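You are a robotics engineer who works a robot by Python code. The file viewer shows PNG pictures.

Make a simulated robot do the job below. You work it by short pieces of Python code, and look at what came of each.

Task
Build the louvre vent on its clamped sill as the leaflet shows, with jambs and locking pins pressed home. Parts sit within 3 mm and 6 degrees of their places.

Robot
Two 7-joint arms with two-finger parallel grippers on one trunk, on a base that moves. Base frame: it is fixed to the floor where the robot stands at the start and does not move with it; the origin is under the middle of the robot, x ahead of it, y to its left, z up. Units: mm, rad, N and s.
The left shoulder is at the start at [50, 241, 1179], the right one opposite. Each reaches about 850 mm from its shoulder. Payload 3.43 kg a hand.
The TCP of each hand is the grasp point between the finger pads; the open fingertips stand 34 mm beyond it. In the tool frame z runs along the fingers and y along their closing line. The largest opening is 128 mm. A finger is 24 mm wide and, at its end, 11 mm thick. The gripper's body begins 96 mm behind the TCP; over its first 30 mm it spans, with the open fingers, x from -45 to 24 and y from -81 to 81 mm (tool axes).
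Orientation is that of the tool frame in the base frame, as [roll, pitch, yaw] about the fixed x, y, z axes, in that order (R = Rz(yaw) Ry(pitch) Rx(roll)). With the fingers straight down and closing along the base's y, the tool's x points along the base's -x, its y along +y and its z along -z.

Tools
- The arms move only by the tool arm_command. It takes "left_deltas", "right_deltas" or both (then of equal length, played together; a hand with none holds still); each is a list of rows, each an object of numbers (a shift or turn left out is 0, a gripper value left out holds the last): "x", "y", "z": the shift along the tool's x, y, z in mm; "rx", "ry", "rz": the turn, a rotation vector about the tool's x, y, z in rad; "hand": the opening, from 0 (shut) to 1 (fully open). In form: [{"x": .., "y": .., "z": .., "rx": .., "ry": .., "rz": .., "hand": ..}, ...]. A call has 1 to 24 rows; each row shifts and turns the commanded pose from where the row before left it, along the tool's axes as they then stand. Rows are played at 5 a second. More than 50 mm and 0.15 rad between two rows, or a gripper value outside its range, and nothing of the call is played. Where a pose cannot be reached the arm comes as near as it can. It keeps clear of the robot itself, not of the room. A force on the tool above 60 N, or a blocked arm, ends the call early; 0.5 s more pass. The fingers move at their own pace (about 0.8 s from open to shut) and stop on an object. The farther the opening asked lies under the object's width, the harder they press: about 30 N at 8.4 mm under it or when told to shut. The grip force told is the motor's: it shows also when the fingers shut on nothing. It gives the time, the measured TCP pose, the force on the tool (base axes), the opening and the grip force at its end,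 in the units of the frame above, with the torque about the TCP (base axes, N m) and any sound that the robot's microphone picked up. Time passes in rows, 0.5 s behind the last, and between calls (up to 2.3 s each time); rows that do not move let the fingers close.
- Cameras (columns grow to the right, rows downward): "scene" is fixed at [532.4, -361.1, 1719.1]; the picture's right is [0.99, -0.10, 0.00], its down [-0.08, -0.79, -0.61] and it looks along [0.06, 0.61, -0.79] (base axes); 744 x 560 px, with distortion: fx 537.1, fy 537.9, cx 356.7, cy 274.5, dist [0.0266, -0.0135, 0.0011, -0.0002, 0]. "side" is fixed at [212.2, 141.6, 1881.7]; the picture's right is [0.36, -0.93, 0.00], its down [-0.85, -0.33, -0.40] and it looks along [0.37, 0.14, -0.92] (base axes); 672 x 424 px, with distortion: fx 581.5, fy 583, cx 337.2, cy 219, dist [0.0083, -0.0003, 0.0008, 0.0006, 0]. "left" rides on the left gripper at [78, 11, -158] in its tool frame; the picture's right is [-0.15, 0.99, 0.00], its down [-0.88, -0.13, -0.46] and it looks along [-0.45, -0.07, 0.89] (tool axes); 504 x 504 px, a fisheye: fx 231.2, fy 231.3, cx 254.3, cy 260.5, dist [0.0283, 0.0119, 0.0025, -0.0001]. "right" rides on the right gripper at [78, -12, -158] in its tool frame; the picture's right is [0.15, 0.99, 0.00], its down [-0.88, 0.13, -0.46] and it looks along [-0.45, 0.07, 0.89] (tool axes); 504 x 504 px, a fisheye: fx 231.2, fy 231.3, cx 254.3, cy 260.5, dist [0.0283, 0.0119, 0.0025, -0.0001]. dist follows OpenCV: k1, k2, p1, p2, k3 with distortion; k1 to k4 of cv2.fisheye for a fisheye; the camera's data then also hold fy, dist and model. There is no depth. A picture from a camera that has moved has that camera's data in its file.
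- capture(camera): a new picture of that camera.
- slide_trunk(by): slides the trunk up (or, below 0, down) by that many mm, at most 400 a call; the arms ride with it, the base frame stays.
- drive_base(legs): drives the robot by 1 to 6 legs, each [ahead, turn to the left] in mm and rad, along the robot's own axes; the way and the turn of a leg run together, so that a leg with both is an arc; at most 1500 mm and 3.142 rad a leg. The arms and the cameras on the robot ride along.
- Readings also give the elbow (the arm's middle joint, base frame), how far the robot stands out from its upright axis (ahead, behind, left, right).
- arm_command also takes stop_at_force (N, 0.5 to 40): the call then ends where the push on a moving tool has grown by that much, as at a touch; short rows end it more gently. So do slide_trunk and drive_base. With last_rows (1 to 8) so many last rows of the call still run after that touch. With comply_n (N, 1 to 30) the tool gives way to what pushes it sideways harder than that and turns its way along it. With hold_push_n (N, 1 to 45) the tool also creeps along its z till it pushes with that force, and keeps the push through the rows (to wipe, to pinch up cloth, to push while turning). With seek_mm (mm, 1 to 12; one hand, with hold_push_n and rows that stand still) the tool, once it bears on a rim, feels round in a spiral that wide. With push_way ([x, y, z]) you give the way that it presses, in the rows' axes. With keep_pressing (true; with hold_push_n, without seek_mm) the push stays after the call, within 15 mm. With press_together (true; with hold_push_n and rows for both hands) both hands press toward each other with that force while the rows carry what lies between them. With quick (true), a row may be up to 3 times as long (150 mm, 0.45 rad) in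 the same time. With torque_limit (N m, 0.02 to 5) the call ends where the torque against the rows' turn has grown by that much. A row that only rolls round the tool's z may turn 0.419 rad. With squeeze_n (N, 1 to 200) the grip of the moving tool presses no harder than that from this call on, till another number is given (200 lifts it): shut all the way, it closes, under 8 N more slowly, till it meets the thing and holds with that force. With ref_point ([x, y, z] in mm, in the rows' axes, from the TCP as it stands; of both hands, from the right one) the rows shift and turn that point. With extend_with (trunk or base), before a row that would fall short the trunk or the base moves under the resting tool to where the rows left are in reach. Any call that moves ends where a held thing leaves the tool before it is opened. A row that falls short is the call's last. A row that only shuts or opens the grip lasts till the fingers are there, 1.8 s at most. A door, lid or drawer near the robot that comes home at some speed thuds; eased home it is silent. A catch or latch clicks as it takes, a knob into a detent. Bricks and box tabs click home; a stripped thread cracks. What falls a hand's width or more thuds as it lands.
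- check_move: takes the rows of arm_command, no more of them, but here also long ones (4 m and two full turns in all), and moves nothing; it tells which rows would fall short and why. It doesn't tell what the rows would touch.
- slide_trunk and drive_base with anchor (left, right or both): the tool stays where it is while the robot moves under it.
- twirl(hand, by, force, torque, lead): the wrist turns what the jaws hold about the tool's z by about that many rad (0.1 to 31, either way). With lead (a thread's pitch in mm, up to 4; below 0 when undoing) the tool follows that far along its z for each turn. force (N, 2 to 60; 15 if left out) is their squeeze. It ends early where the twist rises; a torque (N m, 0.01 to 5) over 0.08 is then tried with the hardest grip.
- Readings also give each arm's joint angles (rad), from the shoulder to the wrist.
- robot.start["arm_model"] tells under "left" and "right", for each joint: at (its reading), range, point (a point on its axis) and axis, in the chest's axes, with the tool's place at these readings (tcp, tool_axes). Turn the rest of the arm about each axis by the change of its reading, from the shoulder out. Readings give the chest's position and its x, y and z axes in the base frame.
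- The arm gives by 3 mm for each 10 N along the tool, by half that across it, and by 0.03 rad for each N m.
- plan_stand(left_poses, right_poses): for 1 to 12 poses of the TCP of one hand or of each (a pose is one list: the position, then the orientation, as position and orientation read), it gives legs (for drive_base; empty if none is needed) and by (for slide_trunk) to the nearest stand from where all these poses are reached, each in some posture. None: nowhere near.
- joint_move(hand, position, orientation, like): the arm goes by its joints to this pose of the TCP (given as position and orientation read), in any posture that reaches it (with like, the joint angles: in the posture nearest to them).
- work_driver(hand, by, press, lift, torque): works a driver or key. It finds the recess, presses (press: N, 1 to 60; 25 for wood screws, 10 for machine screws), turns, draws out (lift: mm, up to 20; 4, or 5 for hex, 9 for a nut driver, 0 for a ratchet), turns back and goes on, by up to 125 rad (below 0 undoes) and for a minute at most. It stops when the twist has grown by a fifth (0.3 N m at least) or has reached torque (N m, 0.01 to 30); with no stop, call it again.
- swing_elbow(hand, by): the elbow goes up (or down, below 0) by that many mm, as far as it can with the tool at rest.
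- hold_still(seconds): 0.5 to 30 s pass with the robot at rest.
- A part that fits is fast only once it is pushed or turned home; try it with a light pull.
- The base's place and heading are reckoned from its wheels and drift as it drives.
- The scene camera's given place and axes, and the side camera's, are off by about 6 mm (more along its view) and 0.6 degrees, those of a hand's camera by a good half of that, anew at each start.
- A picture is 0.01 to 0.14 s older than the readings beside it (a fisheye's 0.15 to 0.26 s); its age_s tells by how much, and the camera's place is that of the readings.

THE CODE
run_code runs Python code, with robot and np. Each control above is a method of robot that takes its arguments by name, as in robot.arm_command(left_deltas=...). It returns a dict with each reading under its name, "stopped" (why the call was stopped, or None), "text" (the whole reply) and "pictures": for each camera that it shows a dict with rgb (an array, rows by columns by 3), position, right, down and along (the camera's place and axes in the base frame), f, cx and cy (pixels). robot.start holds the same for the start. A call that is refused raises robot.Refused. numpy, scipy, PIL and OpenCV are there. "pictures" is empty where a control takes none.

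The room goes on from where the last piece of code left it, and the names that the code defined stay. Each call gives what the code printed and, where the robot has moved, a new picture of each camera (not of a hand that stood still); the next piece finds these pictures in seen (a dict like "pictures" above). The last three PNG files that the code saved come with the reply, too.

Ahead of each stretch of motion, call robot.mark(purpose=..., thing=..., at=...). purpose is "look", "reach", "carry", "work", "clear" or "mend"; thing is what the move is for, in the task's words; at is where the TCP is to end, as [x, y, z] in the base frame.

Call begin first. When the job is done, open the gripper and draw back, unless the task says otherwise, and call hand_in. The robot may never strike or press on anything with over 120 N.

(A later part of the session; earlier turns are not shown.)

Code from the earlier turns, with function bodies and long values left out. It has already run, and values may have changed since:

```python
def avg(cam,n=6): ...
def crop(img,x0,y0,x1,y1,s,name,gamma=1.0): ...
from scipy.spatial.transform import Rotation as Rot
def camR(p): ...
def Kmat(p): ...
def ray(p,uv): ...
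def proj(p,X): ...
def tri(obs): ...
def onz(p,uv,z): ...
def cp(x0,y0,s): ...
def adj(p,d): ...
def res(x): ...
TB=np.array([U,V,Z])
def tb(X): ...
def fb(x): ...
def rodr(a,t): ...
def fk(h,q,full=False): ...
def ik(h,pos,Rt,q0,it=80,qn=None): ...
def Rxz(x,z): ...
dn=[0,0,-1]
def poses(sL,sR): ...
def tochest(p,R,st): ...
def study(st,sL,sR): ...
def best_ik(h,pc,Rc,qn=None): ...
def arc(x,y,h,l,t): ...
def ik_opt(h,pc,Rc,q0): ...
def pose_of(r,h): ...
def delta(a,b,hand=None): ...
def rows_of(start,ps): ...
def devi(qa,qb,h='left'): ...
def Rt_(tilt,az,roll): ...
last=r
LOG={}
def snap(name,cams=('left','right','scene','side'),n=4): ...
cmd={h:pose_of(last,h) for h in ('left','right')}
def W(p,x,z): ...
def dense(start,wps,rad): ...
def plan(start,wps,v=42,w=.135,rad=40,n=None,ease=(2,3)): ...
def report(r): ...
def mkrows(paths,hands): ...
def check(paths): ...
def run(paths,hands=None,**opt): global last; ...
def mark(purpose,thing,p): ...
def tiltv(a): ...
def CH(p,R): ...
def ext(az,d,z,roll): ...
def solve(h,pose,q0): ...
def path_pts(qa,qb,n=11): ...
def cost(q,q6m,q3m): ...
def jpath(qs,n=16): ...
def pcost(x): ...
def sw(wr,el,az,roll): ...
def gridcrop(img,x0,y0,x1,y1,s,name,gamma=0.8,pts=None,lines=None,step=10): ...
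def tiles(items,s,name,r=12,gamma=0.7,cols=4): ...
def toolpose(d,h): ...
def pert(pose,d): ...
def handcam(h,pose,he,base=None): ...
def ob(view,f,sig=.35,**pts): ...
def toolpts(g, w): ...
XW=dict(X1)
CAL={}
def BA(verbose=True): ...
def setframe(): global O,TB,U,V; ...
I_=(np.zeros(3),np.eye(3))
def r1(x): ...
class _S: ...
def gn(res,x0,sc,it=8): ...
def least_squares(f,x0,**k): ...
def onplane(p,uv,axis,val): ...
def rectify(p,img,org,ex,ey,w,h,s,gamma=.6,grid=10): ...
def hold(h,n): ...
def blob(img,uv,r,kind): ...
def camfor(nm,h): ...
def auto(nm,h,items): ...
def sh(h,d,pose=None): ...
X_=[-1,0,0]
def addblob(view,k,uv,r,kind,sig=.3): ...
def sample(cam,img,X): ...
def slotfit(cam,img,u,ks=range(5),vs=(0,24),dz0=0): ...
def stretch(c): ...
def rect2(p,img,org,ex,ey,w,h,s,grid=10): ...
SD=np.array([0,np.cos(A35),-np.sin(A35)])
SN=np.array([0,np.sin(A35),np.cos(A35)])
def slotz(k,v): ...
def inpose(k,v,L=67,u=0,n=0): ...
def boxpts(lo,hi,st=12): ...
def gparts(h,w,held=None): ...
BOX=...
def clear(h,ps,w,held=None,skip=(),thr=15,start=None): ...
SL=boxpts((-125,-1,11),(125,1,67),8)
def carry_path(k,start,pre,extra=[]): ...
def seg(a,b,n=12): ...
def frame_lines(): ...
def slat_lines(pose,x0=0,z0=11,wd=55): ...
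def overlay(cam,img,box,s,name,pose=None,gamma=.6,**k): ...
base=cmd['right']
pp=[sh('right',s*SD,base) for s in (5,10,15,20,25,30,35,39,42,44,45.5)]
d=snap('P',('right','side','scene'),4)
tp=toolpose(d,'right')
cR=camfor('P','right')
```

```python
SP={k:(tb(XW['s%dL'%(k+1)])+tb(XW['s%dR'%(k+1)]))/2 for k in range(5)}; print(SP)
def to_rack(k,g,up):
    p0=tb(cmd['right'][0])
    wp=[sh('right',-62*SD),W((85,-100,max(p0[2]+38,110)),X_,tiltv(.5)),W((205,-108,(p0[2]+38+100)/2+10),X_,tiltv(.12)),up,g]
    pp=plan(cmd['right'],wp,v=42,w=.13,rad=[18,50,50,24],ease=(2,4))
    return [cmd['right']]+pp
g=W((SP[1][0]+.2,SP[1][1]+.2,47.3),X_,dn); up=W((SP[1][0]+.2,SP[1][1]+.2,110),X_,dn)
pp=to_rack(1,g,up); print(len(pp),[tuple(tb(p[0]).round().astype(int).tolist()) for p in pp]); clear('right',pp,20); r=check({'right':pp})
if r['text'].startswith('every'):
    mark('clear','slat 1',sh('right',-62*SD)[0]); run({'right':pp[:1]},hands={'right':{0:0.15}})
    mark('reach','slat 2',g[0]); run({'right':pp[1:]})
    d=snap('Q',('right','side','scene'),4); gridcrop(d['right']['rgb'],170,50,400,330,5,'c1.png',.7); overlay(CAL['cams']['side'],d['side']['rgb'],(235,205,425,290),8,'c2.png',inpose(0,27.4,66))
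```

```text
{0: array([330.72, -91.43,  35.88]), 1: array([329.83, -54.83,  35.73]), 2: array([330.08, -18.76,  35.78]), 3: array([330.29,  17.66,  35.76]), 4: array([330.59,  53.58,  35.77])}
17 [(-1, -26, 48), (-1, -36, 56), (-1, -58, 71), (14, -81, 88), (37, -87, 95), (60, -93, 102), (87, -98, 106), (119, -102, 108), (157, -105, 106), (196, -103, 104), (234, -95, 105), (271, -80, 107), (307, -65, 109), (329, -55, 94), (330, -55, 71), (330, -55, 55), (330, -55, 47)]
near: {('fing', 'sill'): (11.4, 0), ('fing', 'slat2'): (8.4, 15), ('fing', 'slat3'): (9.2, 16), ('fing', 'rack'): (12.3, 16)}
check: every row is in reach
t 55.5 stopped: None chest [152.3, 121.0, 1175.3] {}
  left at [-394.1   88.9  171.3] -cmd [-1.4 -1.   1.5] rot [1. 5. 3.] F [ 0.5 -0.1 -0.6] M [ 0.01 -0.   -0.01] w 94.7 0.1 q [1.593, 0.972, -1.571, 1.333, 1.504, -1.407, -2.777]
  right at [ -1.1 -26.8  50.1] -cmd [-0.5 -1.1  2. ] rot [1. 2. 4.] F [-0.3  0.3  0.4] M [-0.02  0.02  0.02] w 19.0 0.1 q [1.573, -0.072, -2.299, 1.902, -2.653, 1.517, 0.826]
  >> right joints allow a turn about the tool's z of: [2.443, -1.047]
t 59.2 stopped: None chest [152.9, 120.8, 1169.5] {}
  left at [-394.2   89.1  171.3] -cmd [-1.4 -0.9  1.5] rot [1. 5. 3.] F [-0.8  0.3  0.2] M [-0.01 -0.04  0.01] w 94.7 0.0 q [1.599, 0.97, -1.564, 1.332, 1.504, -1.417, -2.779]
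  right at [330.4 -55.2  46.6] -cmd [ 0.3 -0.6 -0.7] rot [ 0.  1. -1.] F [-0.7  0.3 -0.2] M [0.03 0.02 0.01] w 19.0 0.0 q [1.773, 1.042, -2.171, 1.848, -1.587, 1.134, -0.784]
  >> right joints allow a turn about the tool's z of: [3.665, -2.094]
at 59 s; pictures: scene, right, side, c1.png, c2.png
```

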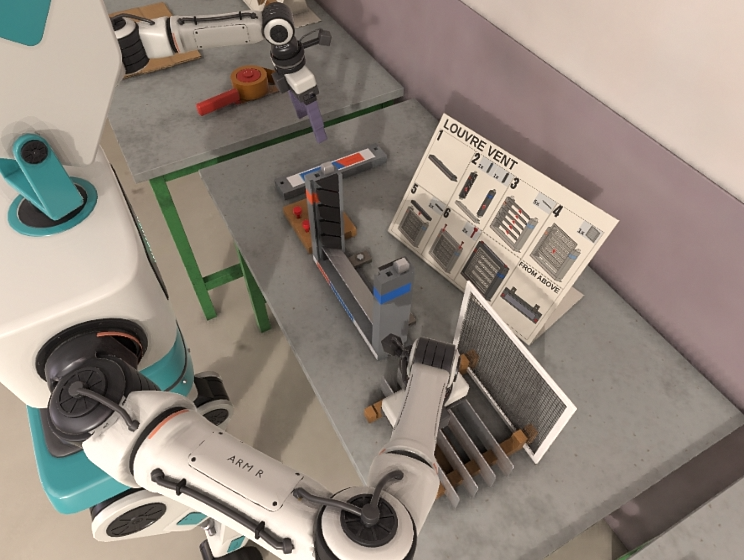

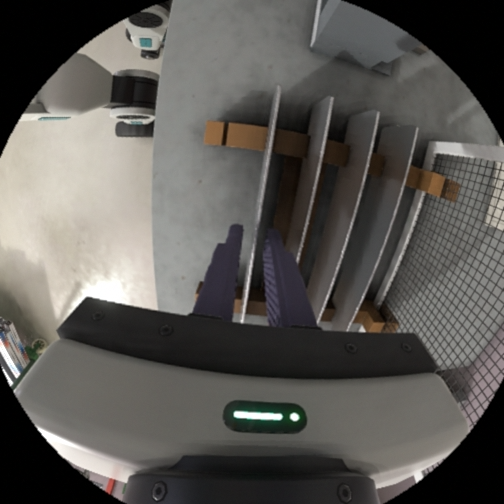

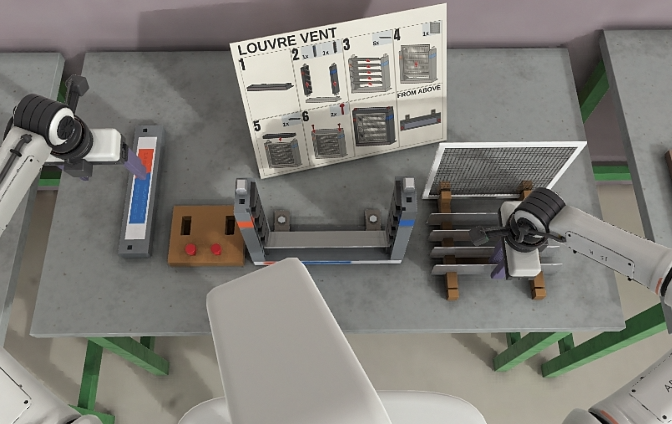

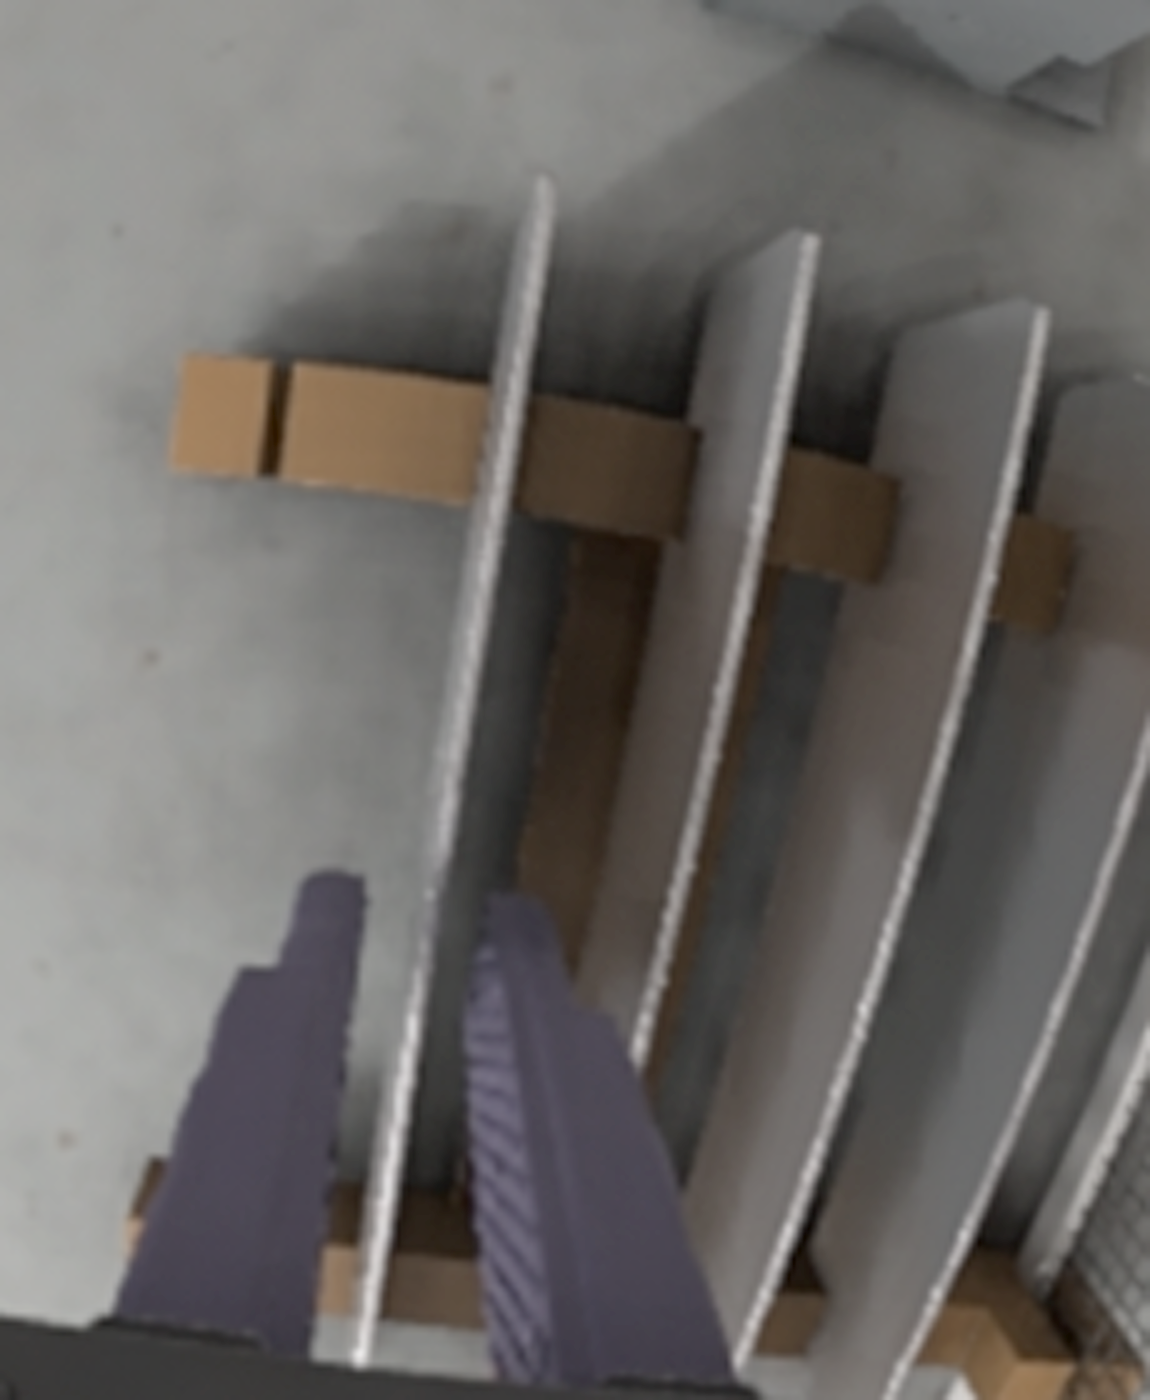

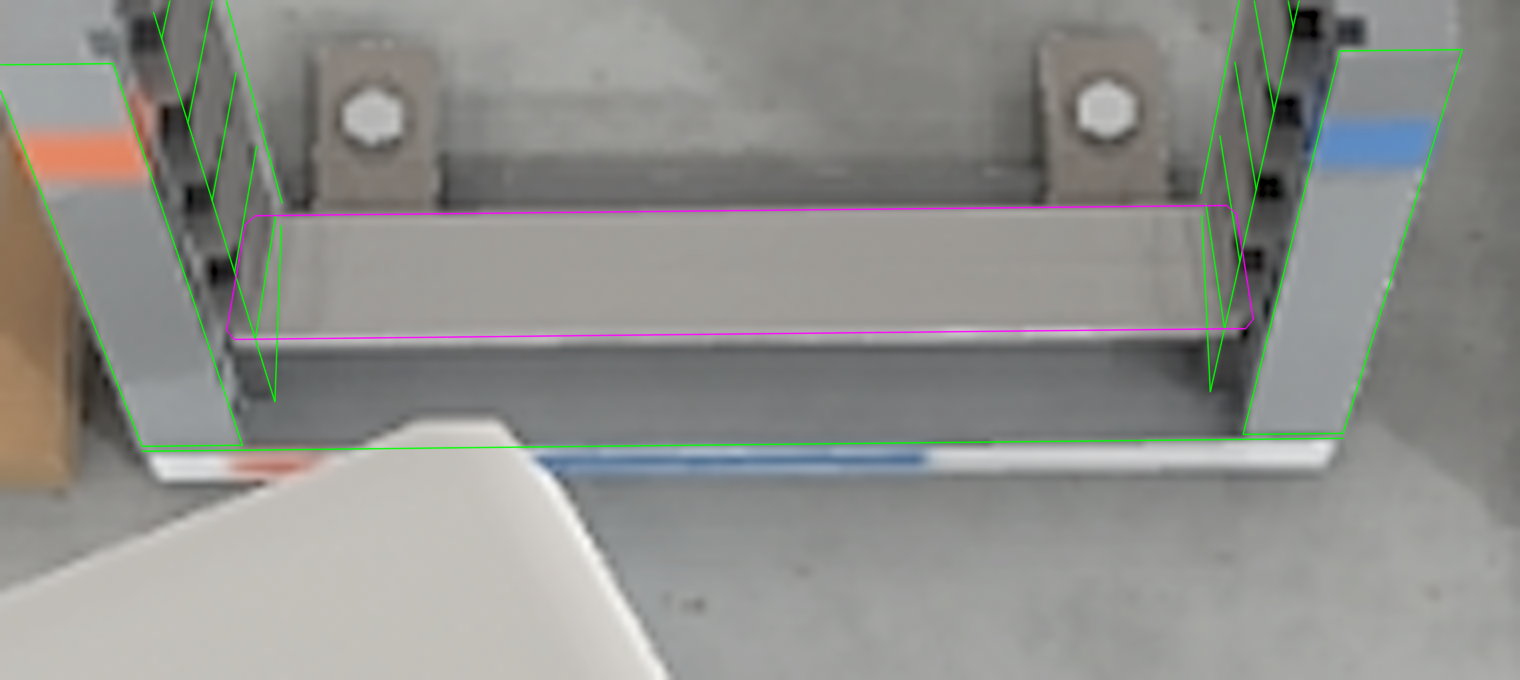

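```python
def fetch(k,u,extra,n=-1.4,L=66,name=None,x0=-.5):
    pre=inpose(k,-35,L,u=u,n=n)
    pp=plan(cmd['right'],carry_path(k,None,pre,extra),v=38,w=.125,rad=[20]+[40]*(len(extra)-1)+[60,50,9],ease=(4,3)); print(len(pp),[tuple(tb(p[0]).round().astype(int).tolist()) for p in pp])
    BOX.pop('slat%d'%(k+1),None); clear('right',pp,2,SL); r=check({'right':pp})
    if not r['text'].startswith('every'): return
    run({'right':hold('right',1)},hands={'right':{0:0.0}})
    if not(0.3<last['right_gripper_width']<6 and np.linalg.norm(last['right_force'])<8): print('GRIP?'); return
    mark('carry','slat %d'%(k+1),pre[0]); run({'right':pp+[pre]})
    d=snap(name,('right','side','scene'),4); tp=toolpose(d,'right'); cR=camfor(name,'right')
    e=tb(tp[0])-tb(inpose(k,-35,L)[0]); print('u %.1f n %.1f s %.1f'%(e[0],e@SN,e@SD),'rot',TB@Rot.from_matrix(tp[1]@pre[1].T).as_rotvec()*1000)
    overlay(cR,d['right']['rgb'],(205,65,345,165),10,'c1.png',tp,x0=x0,z0=L-55)
    overlay(CAL['cams']['side'],d['side']['rgb'],(225,190,435,290),7,'c2.png',tp,x0=x0,z0=L-55)
fetch(1,0,[sh('right',[0,0,48])],name='R2')
```

```text
16 [(330, -55, 55), (330, -55, 69), (326, -56, 90), (302, -66, 102), (269, -80, 111), (236, -92, 119), (201, -101, 126), (166, -105, 133), (130, -103, 140), (97, -102, 144), (70, -102, 147), (46, -103, 149), (23, -105, 150), (7, -106, 151), (0, -97, 143), (0, -90, 137)]
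near: {('held', 'rack'): (0.0, 0), ('held', 'table'): (6.0, 0), ('held', 'jambL'): (5.4, 15), ('held', 'jambR'): (5.4, 15)}
check: every row is in reach
t 59.9 stopped: None chest [152.8, 120.8, 1169.5] {}
  left at [-394.1   88.9  171.2] -cmd [-1.4 -1.   1.4] rot [1. 5. 3.] F [ 0.2 -0.2 -0.3] M [-0.05 -0.02  0.  ] w 94.7 0.1 q [1.599, 0.97, -1.564, 1.332, 1.504, -1.417, -2.779]
  right at [330.7 -55.6  46.6] -cmd [ 0.6 -0.9 -0.7] rot [ 0.  1. -1.] F [-0.2  0.1 -0.4] M [-0.01  0.08 -0.02] w 1.2 30.2 q [1.773, 1.044, -2.171, 1.848, -1.587, 1.134, -0.785]
  >> right joints allow a turn about the tool's z of: [3.665, -2.094]
t 63.6 stopped: None chest [153.5, 119.3, 1178.5] {}
  left at [-394.1   89.   171.2] -cmd [-1.3 -0.9  1.4] rot [1. 5. 3.] F [ 0.9 -0.  -0.3] M [-0.01 -0.01  0.  ] w 94.7 0.1 q [1.574, 0.972, -1.552, 1.333, 1.494, -1.407, -2.777]
  right at [ -0.3 -90.4 136.7] -cmd [-0.3 -0.6 -0.7] rot [4. 1. 1.] F [-0.7 -0.2 -0.9] M [0.03 0.02 0.04] w 1.2 29.4 q [1.735, -0.096, -2.124, 2.192, -2.447, 1.737, 0.88]
  >> right joints allow a turn about the tool's z of: [2.618, -1.047]
u -0.3 n -1.5 s -0.5 rot [ 3.3   1.06 -0.25]
at 64 s; pictures: scene, right, side, c1.png, c2.png
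```

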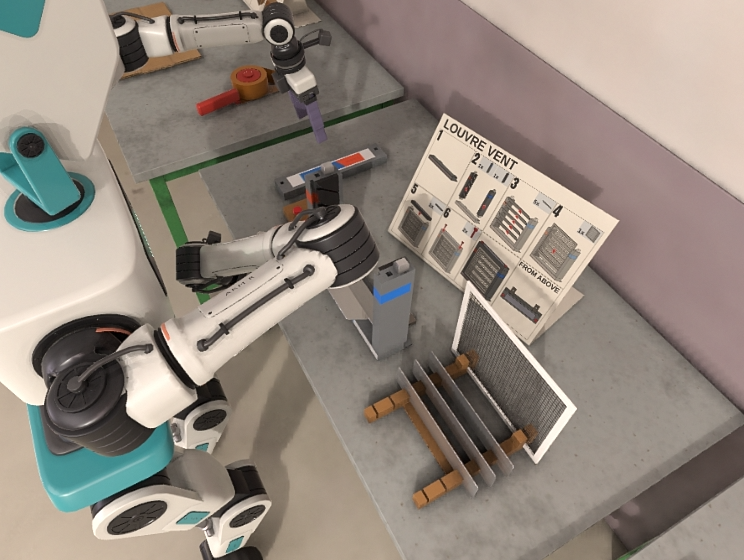

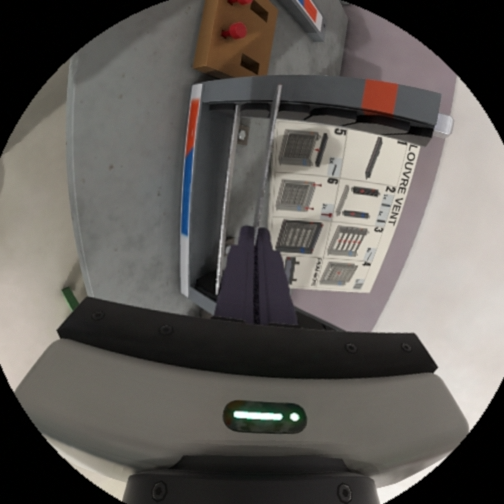

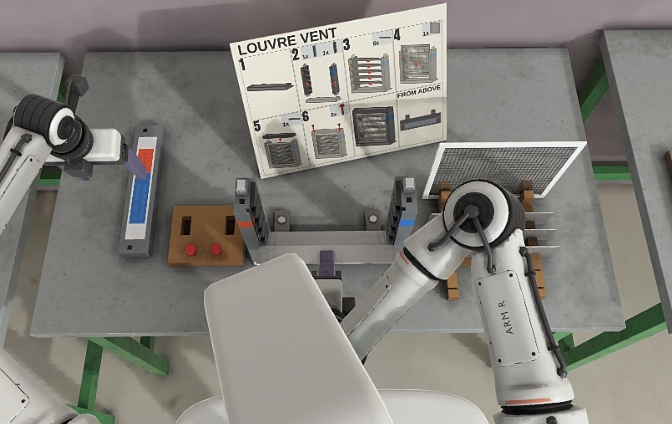

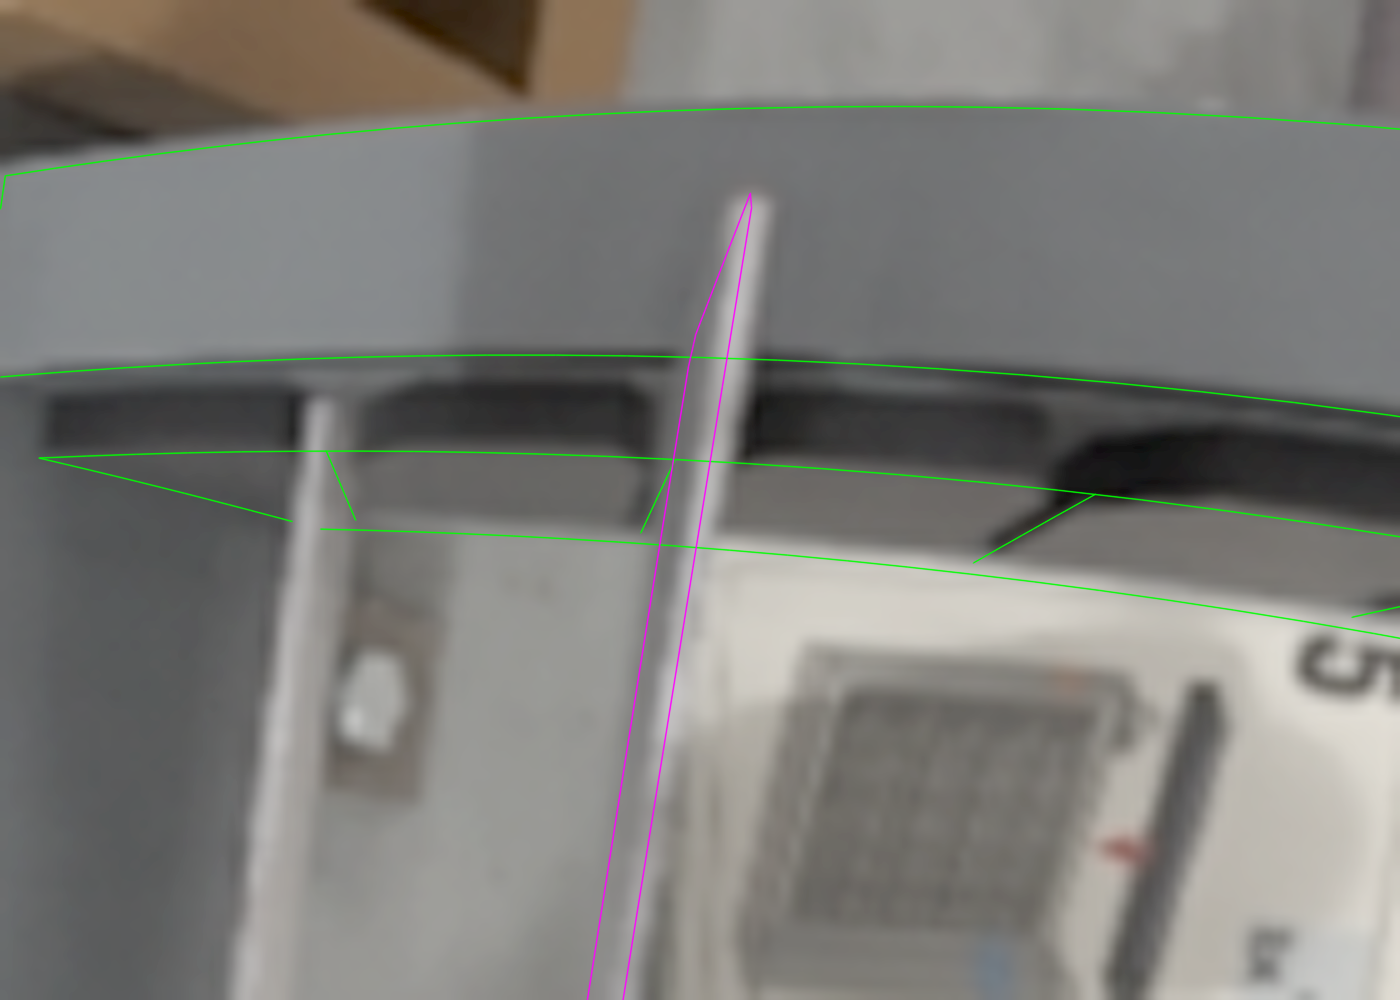

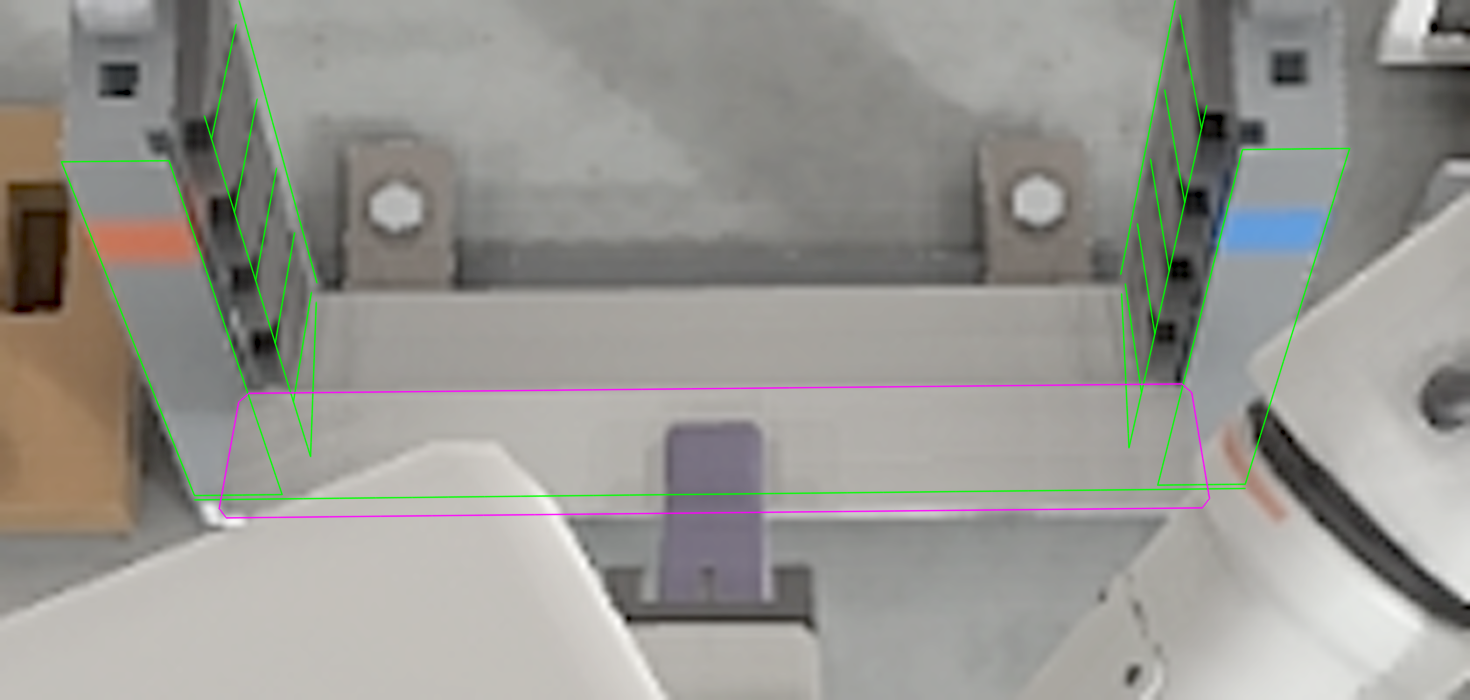

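```python
def insert(k,du,dn_,total,name,L=66,x0=-.5):
    base=sh('right',np.array([du,0,0])+dn_*SN)
    ss=list(np.linspace(4,total-7,15))+[total-4,total-2,total-.7,total,total]
    pp=[sh('right',s*SD,base) for s in ss]; mark('work','slat %d'%(k+1),pp[-1][0])
    r=run({'right':pp},stop_at_force=8)
    d=snap(name,('right','side','scene'),4); tp=toolpose(d,'right'); cR=camfor(name,'right')
    e=tb(tp[0])-tb(inpose(k,27.4,L)[0]); print('u %.1f n %.1f s %.1f'%(e[0],e@SN,e@SD),'F along',TB@np.array(r['right_force'])@SD)
    overlay(cR,d['right']['rgb'],(195,40,355,160),9,'c1.png',tp,x0=x0,z0=L-55)
    return r
r=insert(1,-.5,.9,79.5,'S2')
```

```text
t 67.8 stopped: None chest [152.2, 119.6, 1184.0] {}
  left at [-394.6   89.8  170.9] -cmd [-1.8 -0.2  1.1] rot [1. 5. 3.] F [ 0.  -0.2 -0.4] M [ 0.02 -0.04 -0.01] w 94.7 0.0 q [1.567, 0.972, -1.555, 1.333, 1.491, -1.396, -2.777]
  right at [ -1.6 -26.1  94.1] -cmd [-1.1 -1.9  1.6] rot [ 1.  1. -1.] F [ 1.5 -2.1  1.2] M [-0.07  0.03  0.03] w 1.2 29.5 q [1.676, -0.059, -2.253, 1.974, -2.571, 1.52, 0.813]
  >> right joints allow a turn about the tool's z of: [2.618, -1.047]
u -1.3 n -0.7 s 0.8 F along -2.408357636439876
at 68 s; pictures: scene, right, side, c1.png
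```

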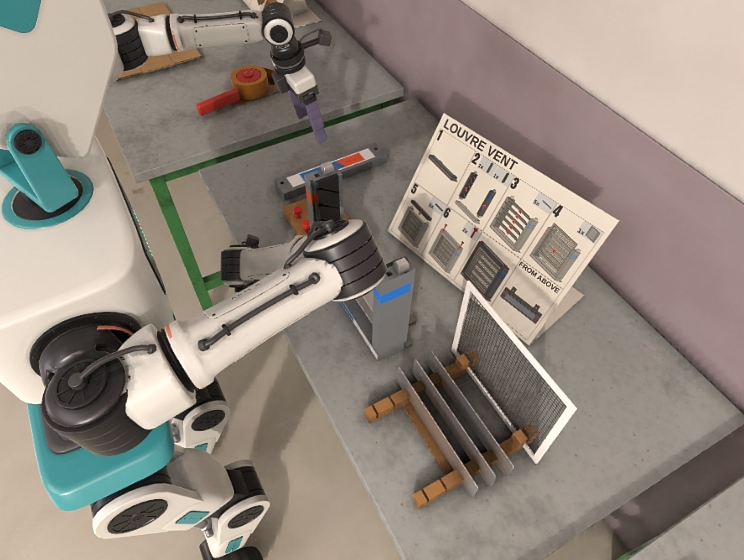

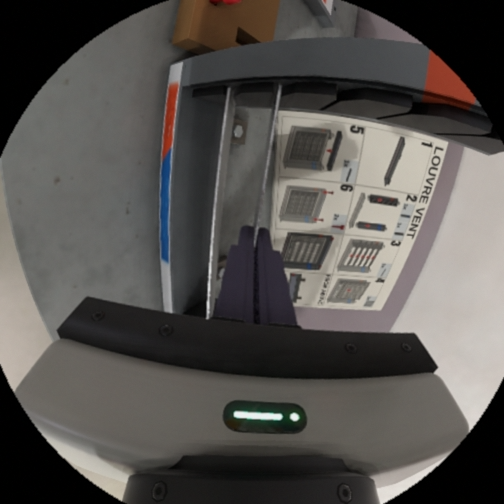

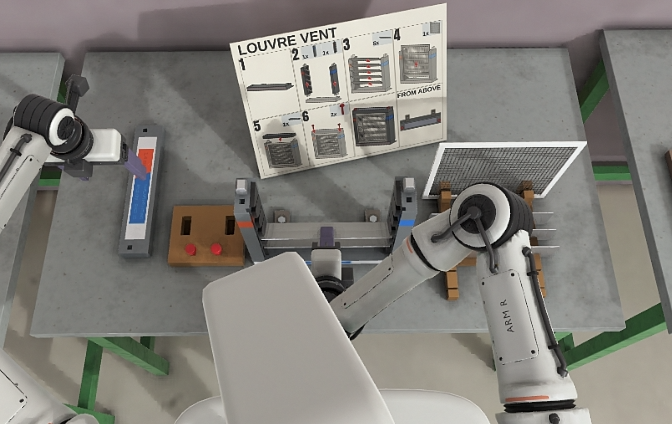

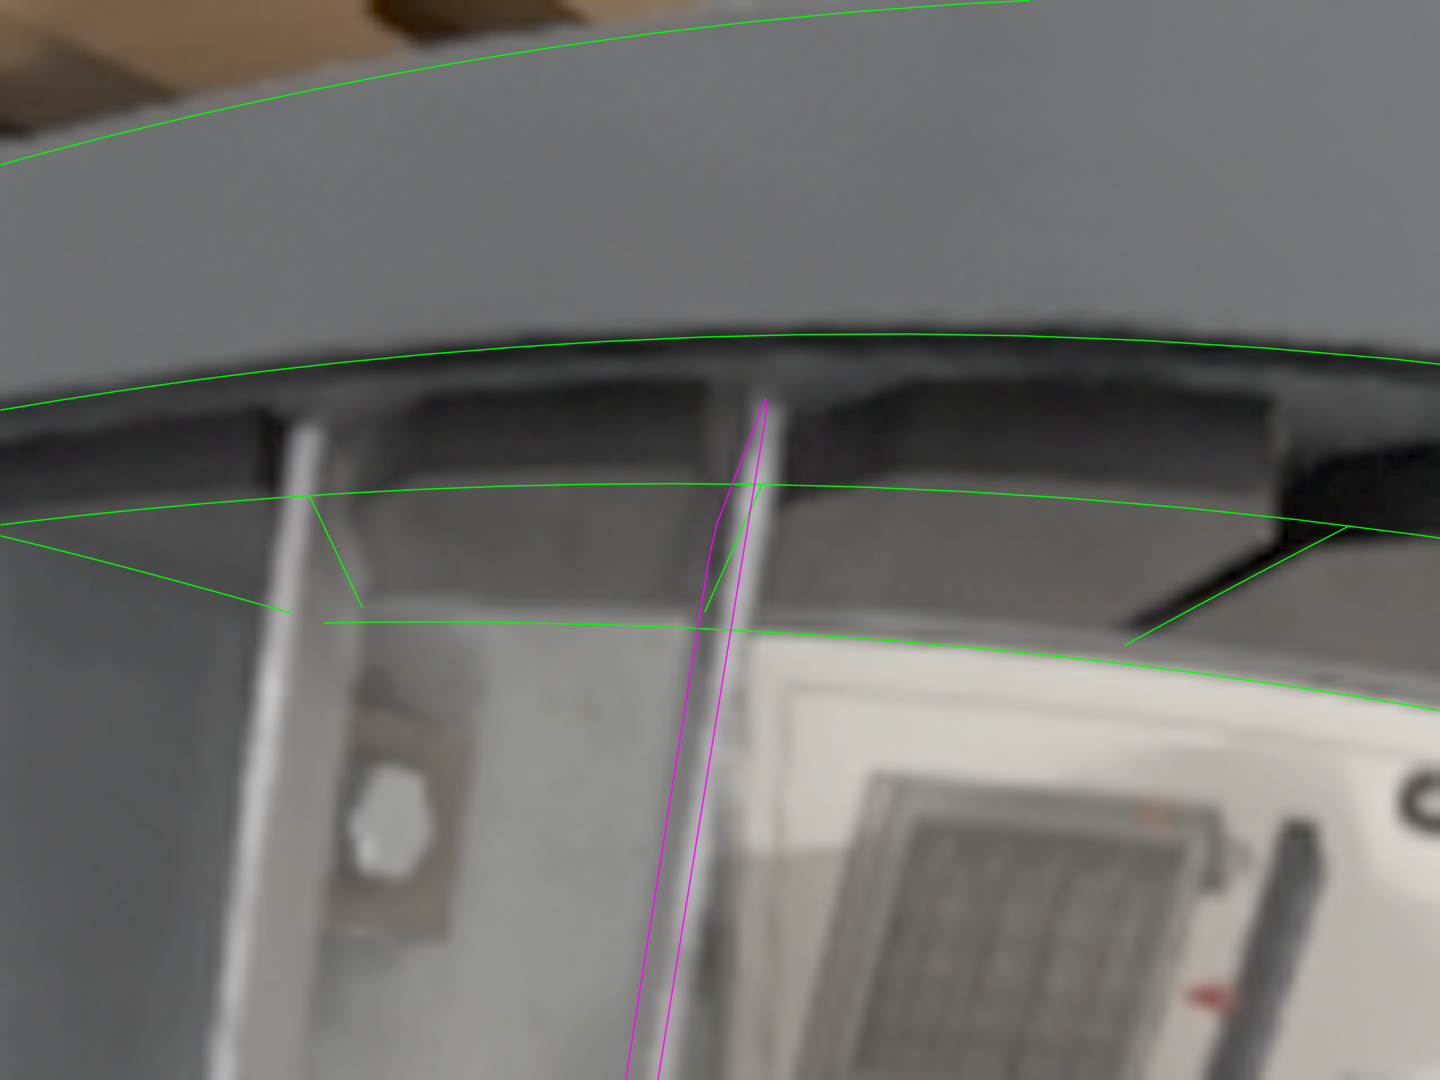

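```python
def next_slat(k,name,tilt=0.,dv=0.,z=47.3):
    zt=np.array(tiltv(tilt)); top=np.array([SP[k][0],SP[k][1]+.3+dv,35.8]); tcp=top-zt*(z-35.8)
    g=W(tcp,X_,zt); up=W(tcp-zt*62,X_,zt)
    p0=tb(cmd['right'][0]); z1=p0[2]+38
    wp=[sh('right',-62*SD),W((85,-100,max(z1,110)),X_,tiltv(.5)),W((215,-108,(z1+110)/2+10),X_,tiltv(.12)),W((310,min(tcp[1]-45,-30),120),X_,tiltv(.08)),up,g]
    pp=plan(cmd['right'],wp,v=42,w=.13,rad=[18,50,50,40,24],ease=(2,4))
    print(len(pp),[tuple(tb(p[0]).round().astype(int).tolist()) for p in pp]); clear('right',pp,20,thr=20); r=check({'right':pp})
    if r['text'].startswith('every'):
        mark('clear','slat %d'%k,sh('right',-62*SD)[0]); run({'right':hold('right',1)},hands={'right':{0:0.15}})
        mark('reach','slat %d'%(k+1),g[0]); run({'right':pp})
        d=snap(name,('right','side','scene'),4); gridcrop(d['right']['rgb'],170,50,400,330,5,'c1.png',.7); overlay(CAL['cams']['side'],d['side']['rgb'],(225,180,435,290),7,'c2.png',inpose(k-1,27.4,66))
next_slat(2,'Q3')
```

```text
16 [(-1, -35, 100), (-1, -58, 116), (17, -80, 129), (41, -87, 129), (66, -94, 130), (96, -99, 130), (134, -103, 130), (175, -105, 130), (215, -102, 129), (255, -89, 126), (291, -71, 122), (319, -43, 115), (329, -20, 96), (330, -18, 72), (330, -18, 56), (330, -18, 47)]
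near: {('fing', 'slat3'): (8.6, 15), ('fing', 'slat4'): (9.3, 15), ('fing', 'rack'): (12.3, 15)}
check: every row is in reach
t 68.6 stopped: None chest [152.4, 119.9, 1184.0] {}
  left at [-394.9   90.   170.8] -cmd [-2.1  0.   1. ] rot [1. 5. 3.] F [ 0.7  0.5 -0.6] M [ 0.02 -0.01  0.03] w 94.7 0.1 q [1.567, 0.972, -1.555, 1.333, 1.491, -1.396, -2.777]
  right at [ -1.  -24.9  93.3] -cmd [-0.5 -0.6  0.8] rot [1. 3. 1.] F [ 0.6 -1.1 -1. ] M [0.   0.01 0.02] w 19.4 0.2 q [1.674, -0.061, -2.255, 1.969, -2.573, 1.517, 0.812]
  >> right joints allow a turn about the tool's z of: [2.443, -1.047]
t 72.3 stopped: None chest [153.1, 119.8, 1184.7] {}
  left at [-394.9   90.1  170.7] -cmd [-2.1  0.1  0.9] rot [1. 5. 3.] F [-0.1  0.1  0. ] M [ 0.02  0.02 -0.03] w 94.7 0.0 q [1.564, 0.972, -1.555, 1.333, 1.491, -1.393, -2.777]
  right at [330.4 -17.7  48.4] -cmd [0.3 0.7 1.1] rot [ 1. -0. -4.] F [ 0.3 -0.3 -0.2] M [ 0.01 -0.03  0.02] w 19.4 0.0 q [1.731, 0.937, -2.169, 1.677, -1.518, 1.096, -0.864]
  >> right joints allow a turn about the tool's z of: [3.84, -2.094]
at 72 s; pictures: scene, right, side, c1.png, c2.png
```

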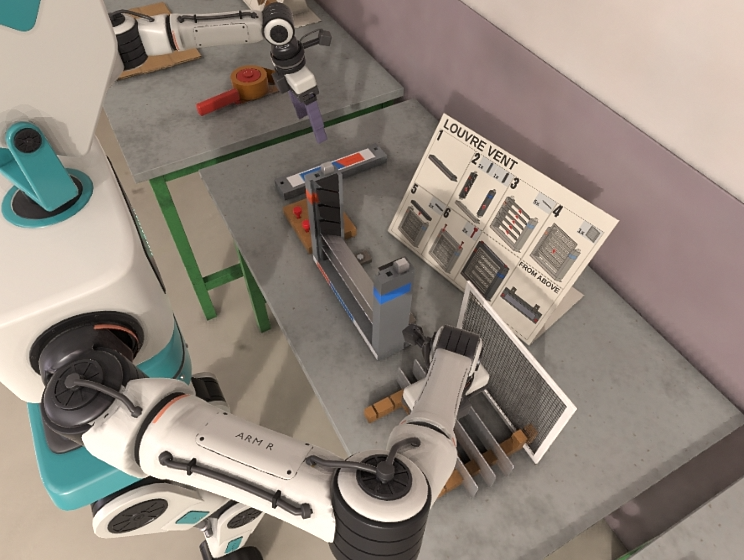

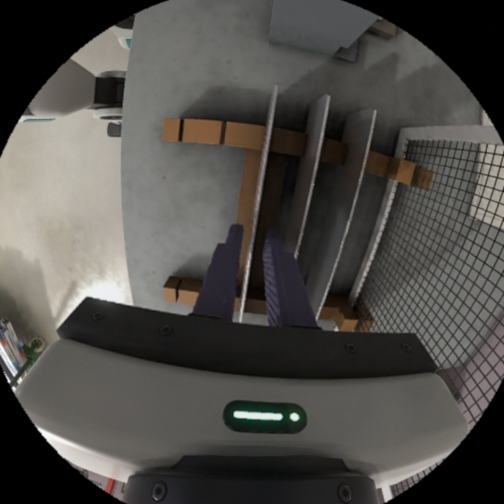

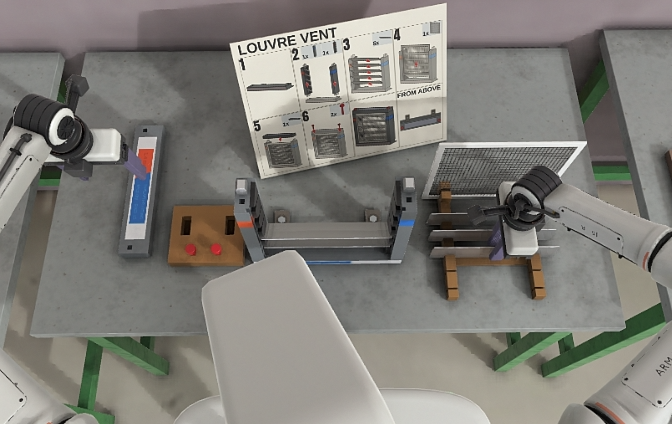

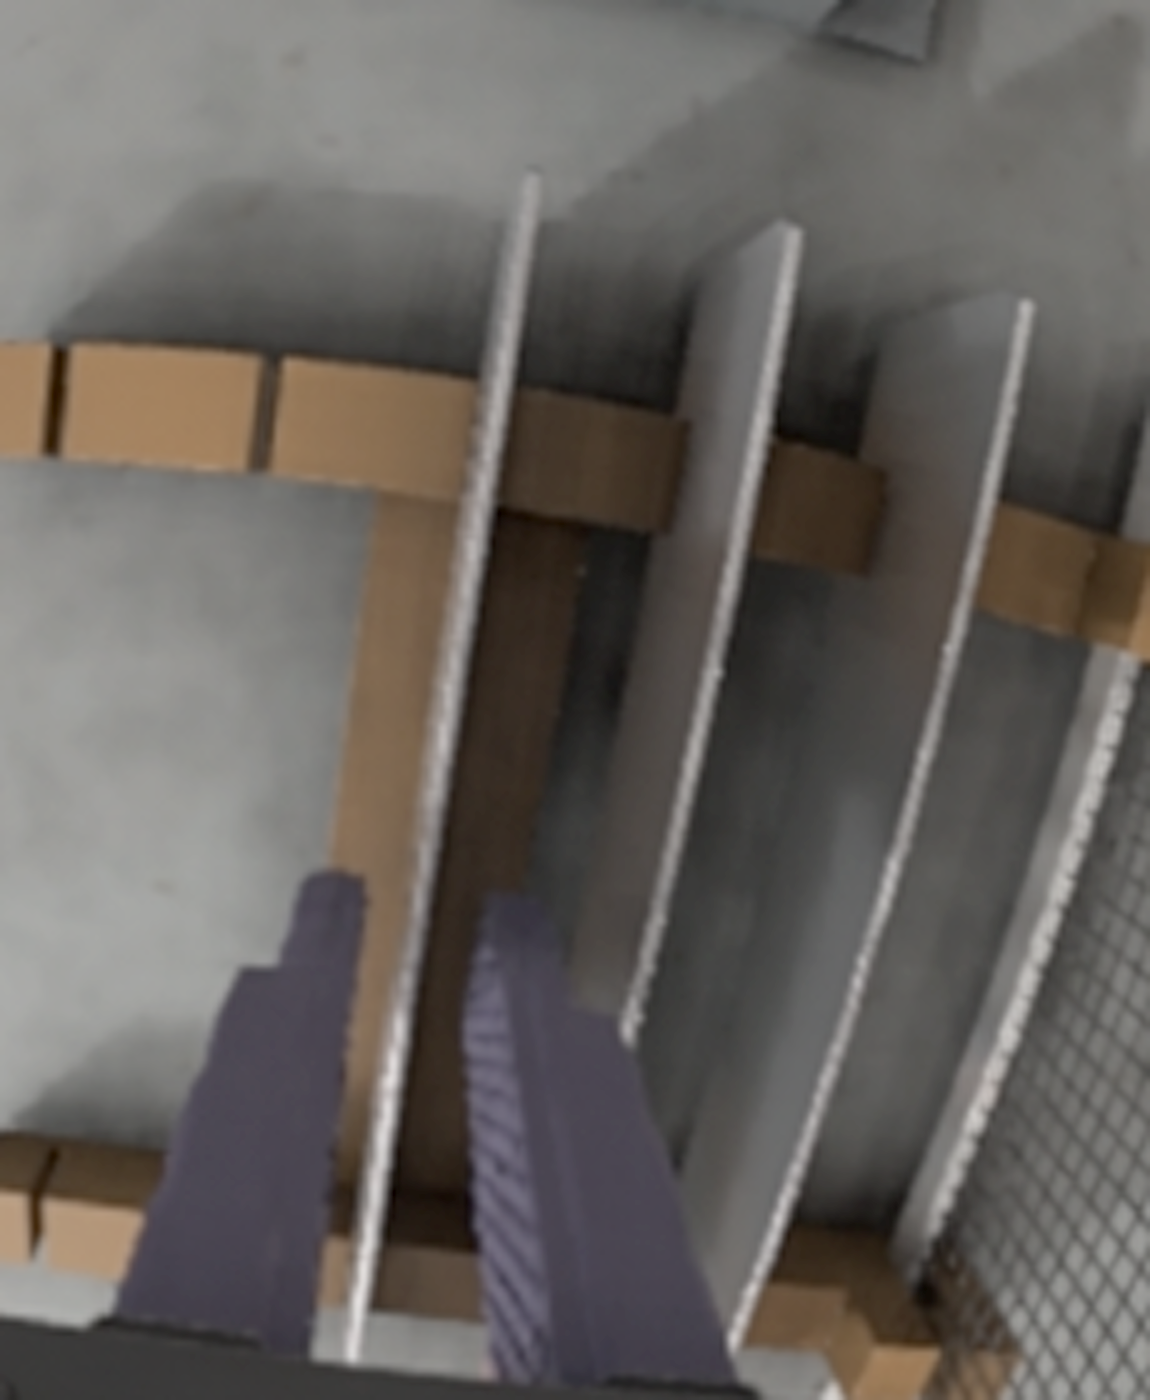

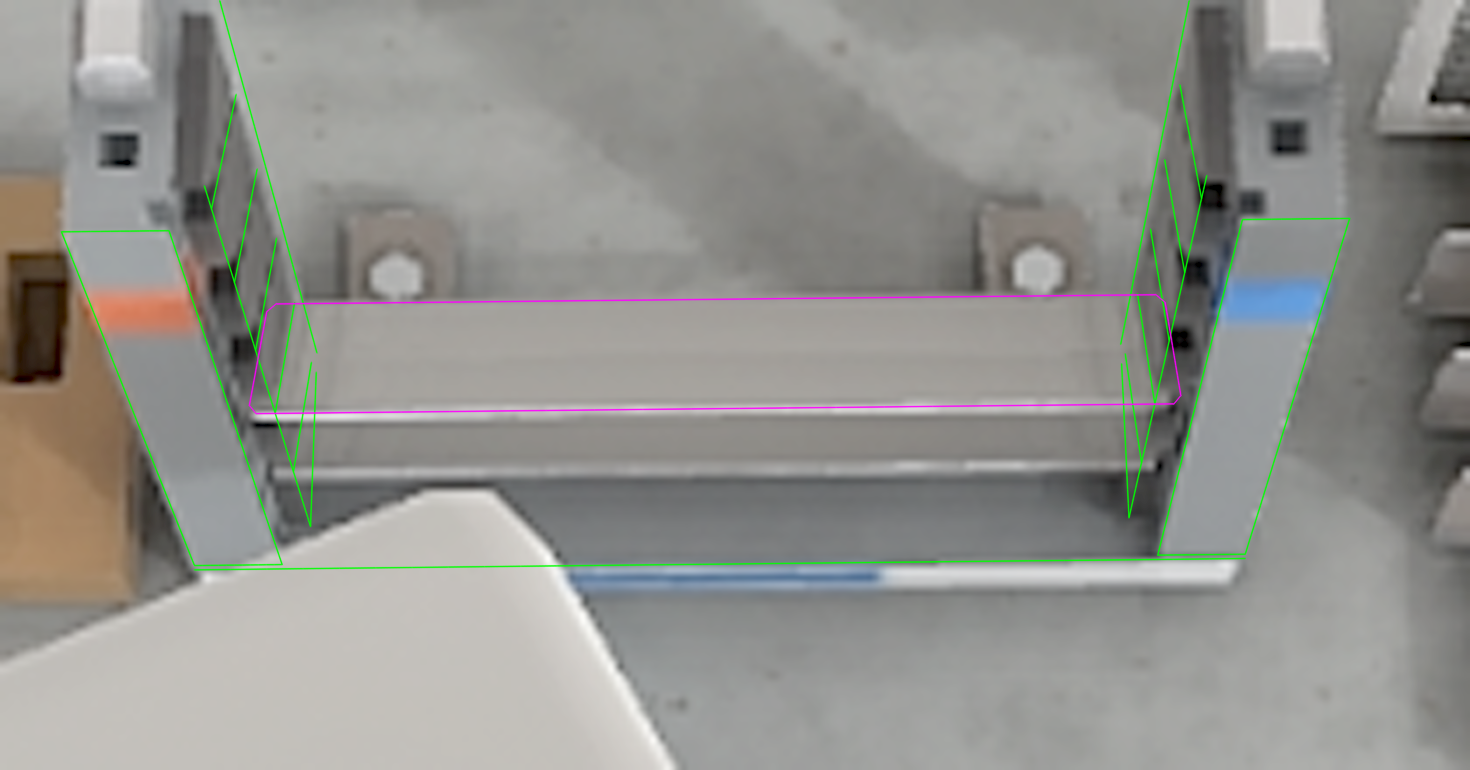

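```python
def inhand(name,uv):
    tp=toolpose(LOG[name],'right'); z0=tb(tp[0])[2]-35.85
    c=handcam('right',I_,CAL['he']['right']); d=ray(c,uv); X=c['position']+d*(z0-c['position'][2])/d[2]
    print('z0 %.1f x0 %.1f y %.1f'%(z0,X[0]-122.4,X[1])); return z0,X[0]-122.4
q5=cp(170,50,5)
inhand('L',cp(200,40,5)(397,229)); inhand('Q',q5(545,175)); z0,x0=inhand('Q3',q5(533,172))
fetch(2,x0+.3,[sh('right',[0,0,48]),W((305,-70,125),X_,dn)],n=-.7,L=z0+55,name='R3',x0=x0)
```

```text
z0 11.0 x0 -0.7 y -0.4
z0 11.0 x0 -0.1 y -0.8
z0 13.0 x0 0.6 y -2.3
17 [(330, -18, 55), (330, -18, 69), (329, -21, 90), (319, -41, 108), (299, -67, 123), (268, -83, 133), (234, -95, 141), (200, -102, 150), (165, -105, 160), (131, -103, 171), (98, -102, 180), (71, -102, 186), (47, -103, 190), (24, -105, 192), (8, -106, 194), (0, -98, 188), (1, -91, 183)]
near: {('held', 'rack'): (0.0, 0), ('held', 'table'): (5.9, 0), ('held', 'jambL'): (6.6, 16), ('held', 'jambR'): (6.6, 16)}
check: every row is in reach
t 73.0 stopped: None chest [153.1, 119.8, 1184.7] {}
  left at [-394.8   90.   170.7] -cmd [-2.   0.1  0.9] rot [1. 5. 3.] F [-0.9  0.8 -0.4] M [-0.01 -0.01  0.03] w 94.7 0.1 q [1.564, 0.972, -1.555, 1.333, 1.491, -1.393, -2.777]
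  right at [330.4 -17.9  48.4] -cmd [0.4 0.5 1.1] rot [ 1. -0. -2.] F [-0.3 -0.2  0.1] M [-0.02 -0.03  0.03] w 1.2 30.6 q [1.731, 0.939, -2.169, 1.677, -1.518, 1.096, -0.864]
  >> right joints allow a turn about the tool's z of: [3.84, -2.094]
t 76.8 stopped: None chest [152.2, 120.1, 1181.8] {}
  left at [-394.5   90.2  170.8] -cmd [-1.8  0.2  1. ] rot [1. 5. 3.] F [ 0.5  0.9 -0.3] M [-0.01  0.01  0.02] w 94.7 0.1 q [1.571, 0.972, -1.553, 1.333, 1.492, -1.4, -2.777]
  right at [  1.8 -90.9 183.9] -cmd [1.  0.1 0.8] rot [-1. -3. -2.] F [ 0.   0.9 -1.3] M [-0.01  0.01 -0.01] w 1.2 30.2 q [1.927, -0.103, -2.061, 2.244, -2.276, 1.663, 0.901]
  >> right joints allow a turn about the tool's z of: [2.443, -1.047]
u 1.5 n 0.0 s -0.4 rot [-2.2  -2.7  -2.47]
at 77 s; pictures: scene, right, side, c1.png, c2.png
```

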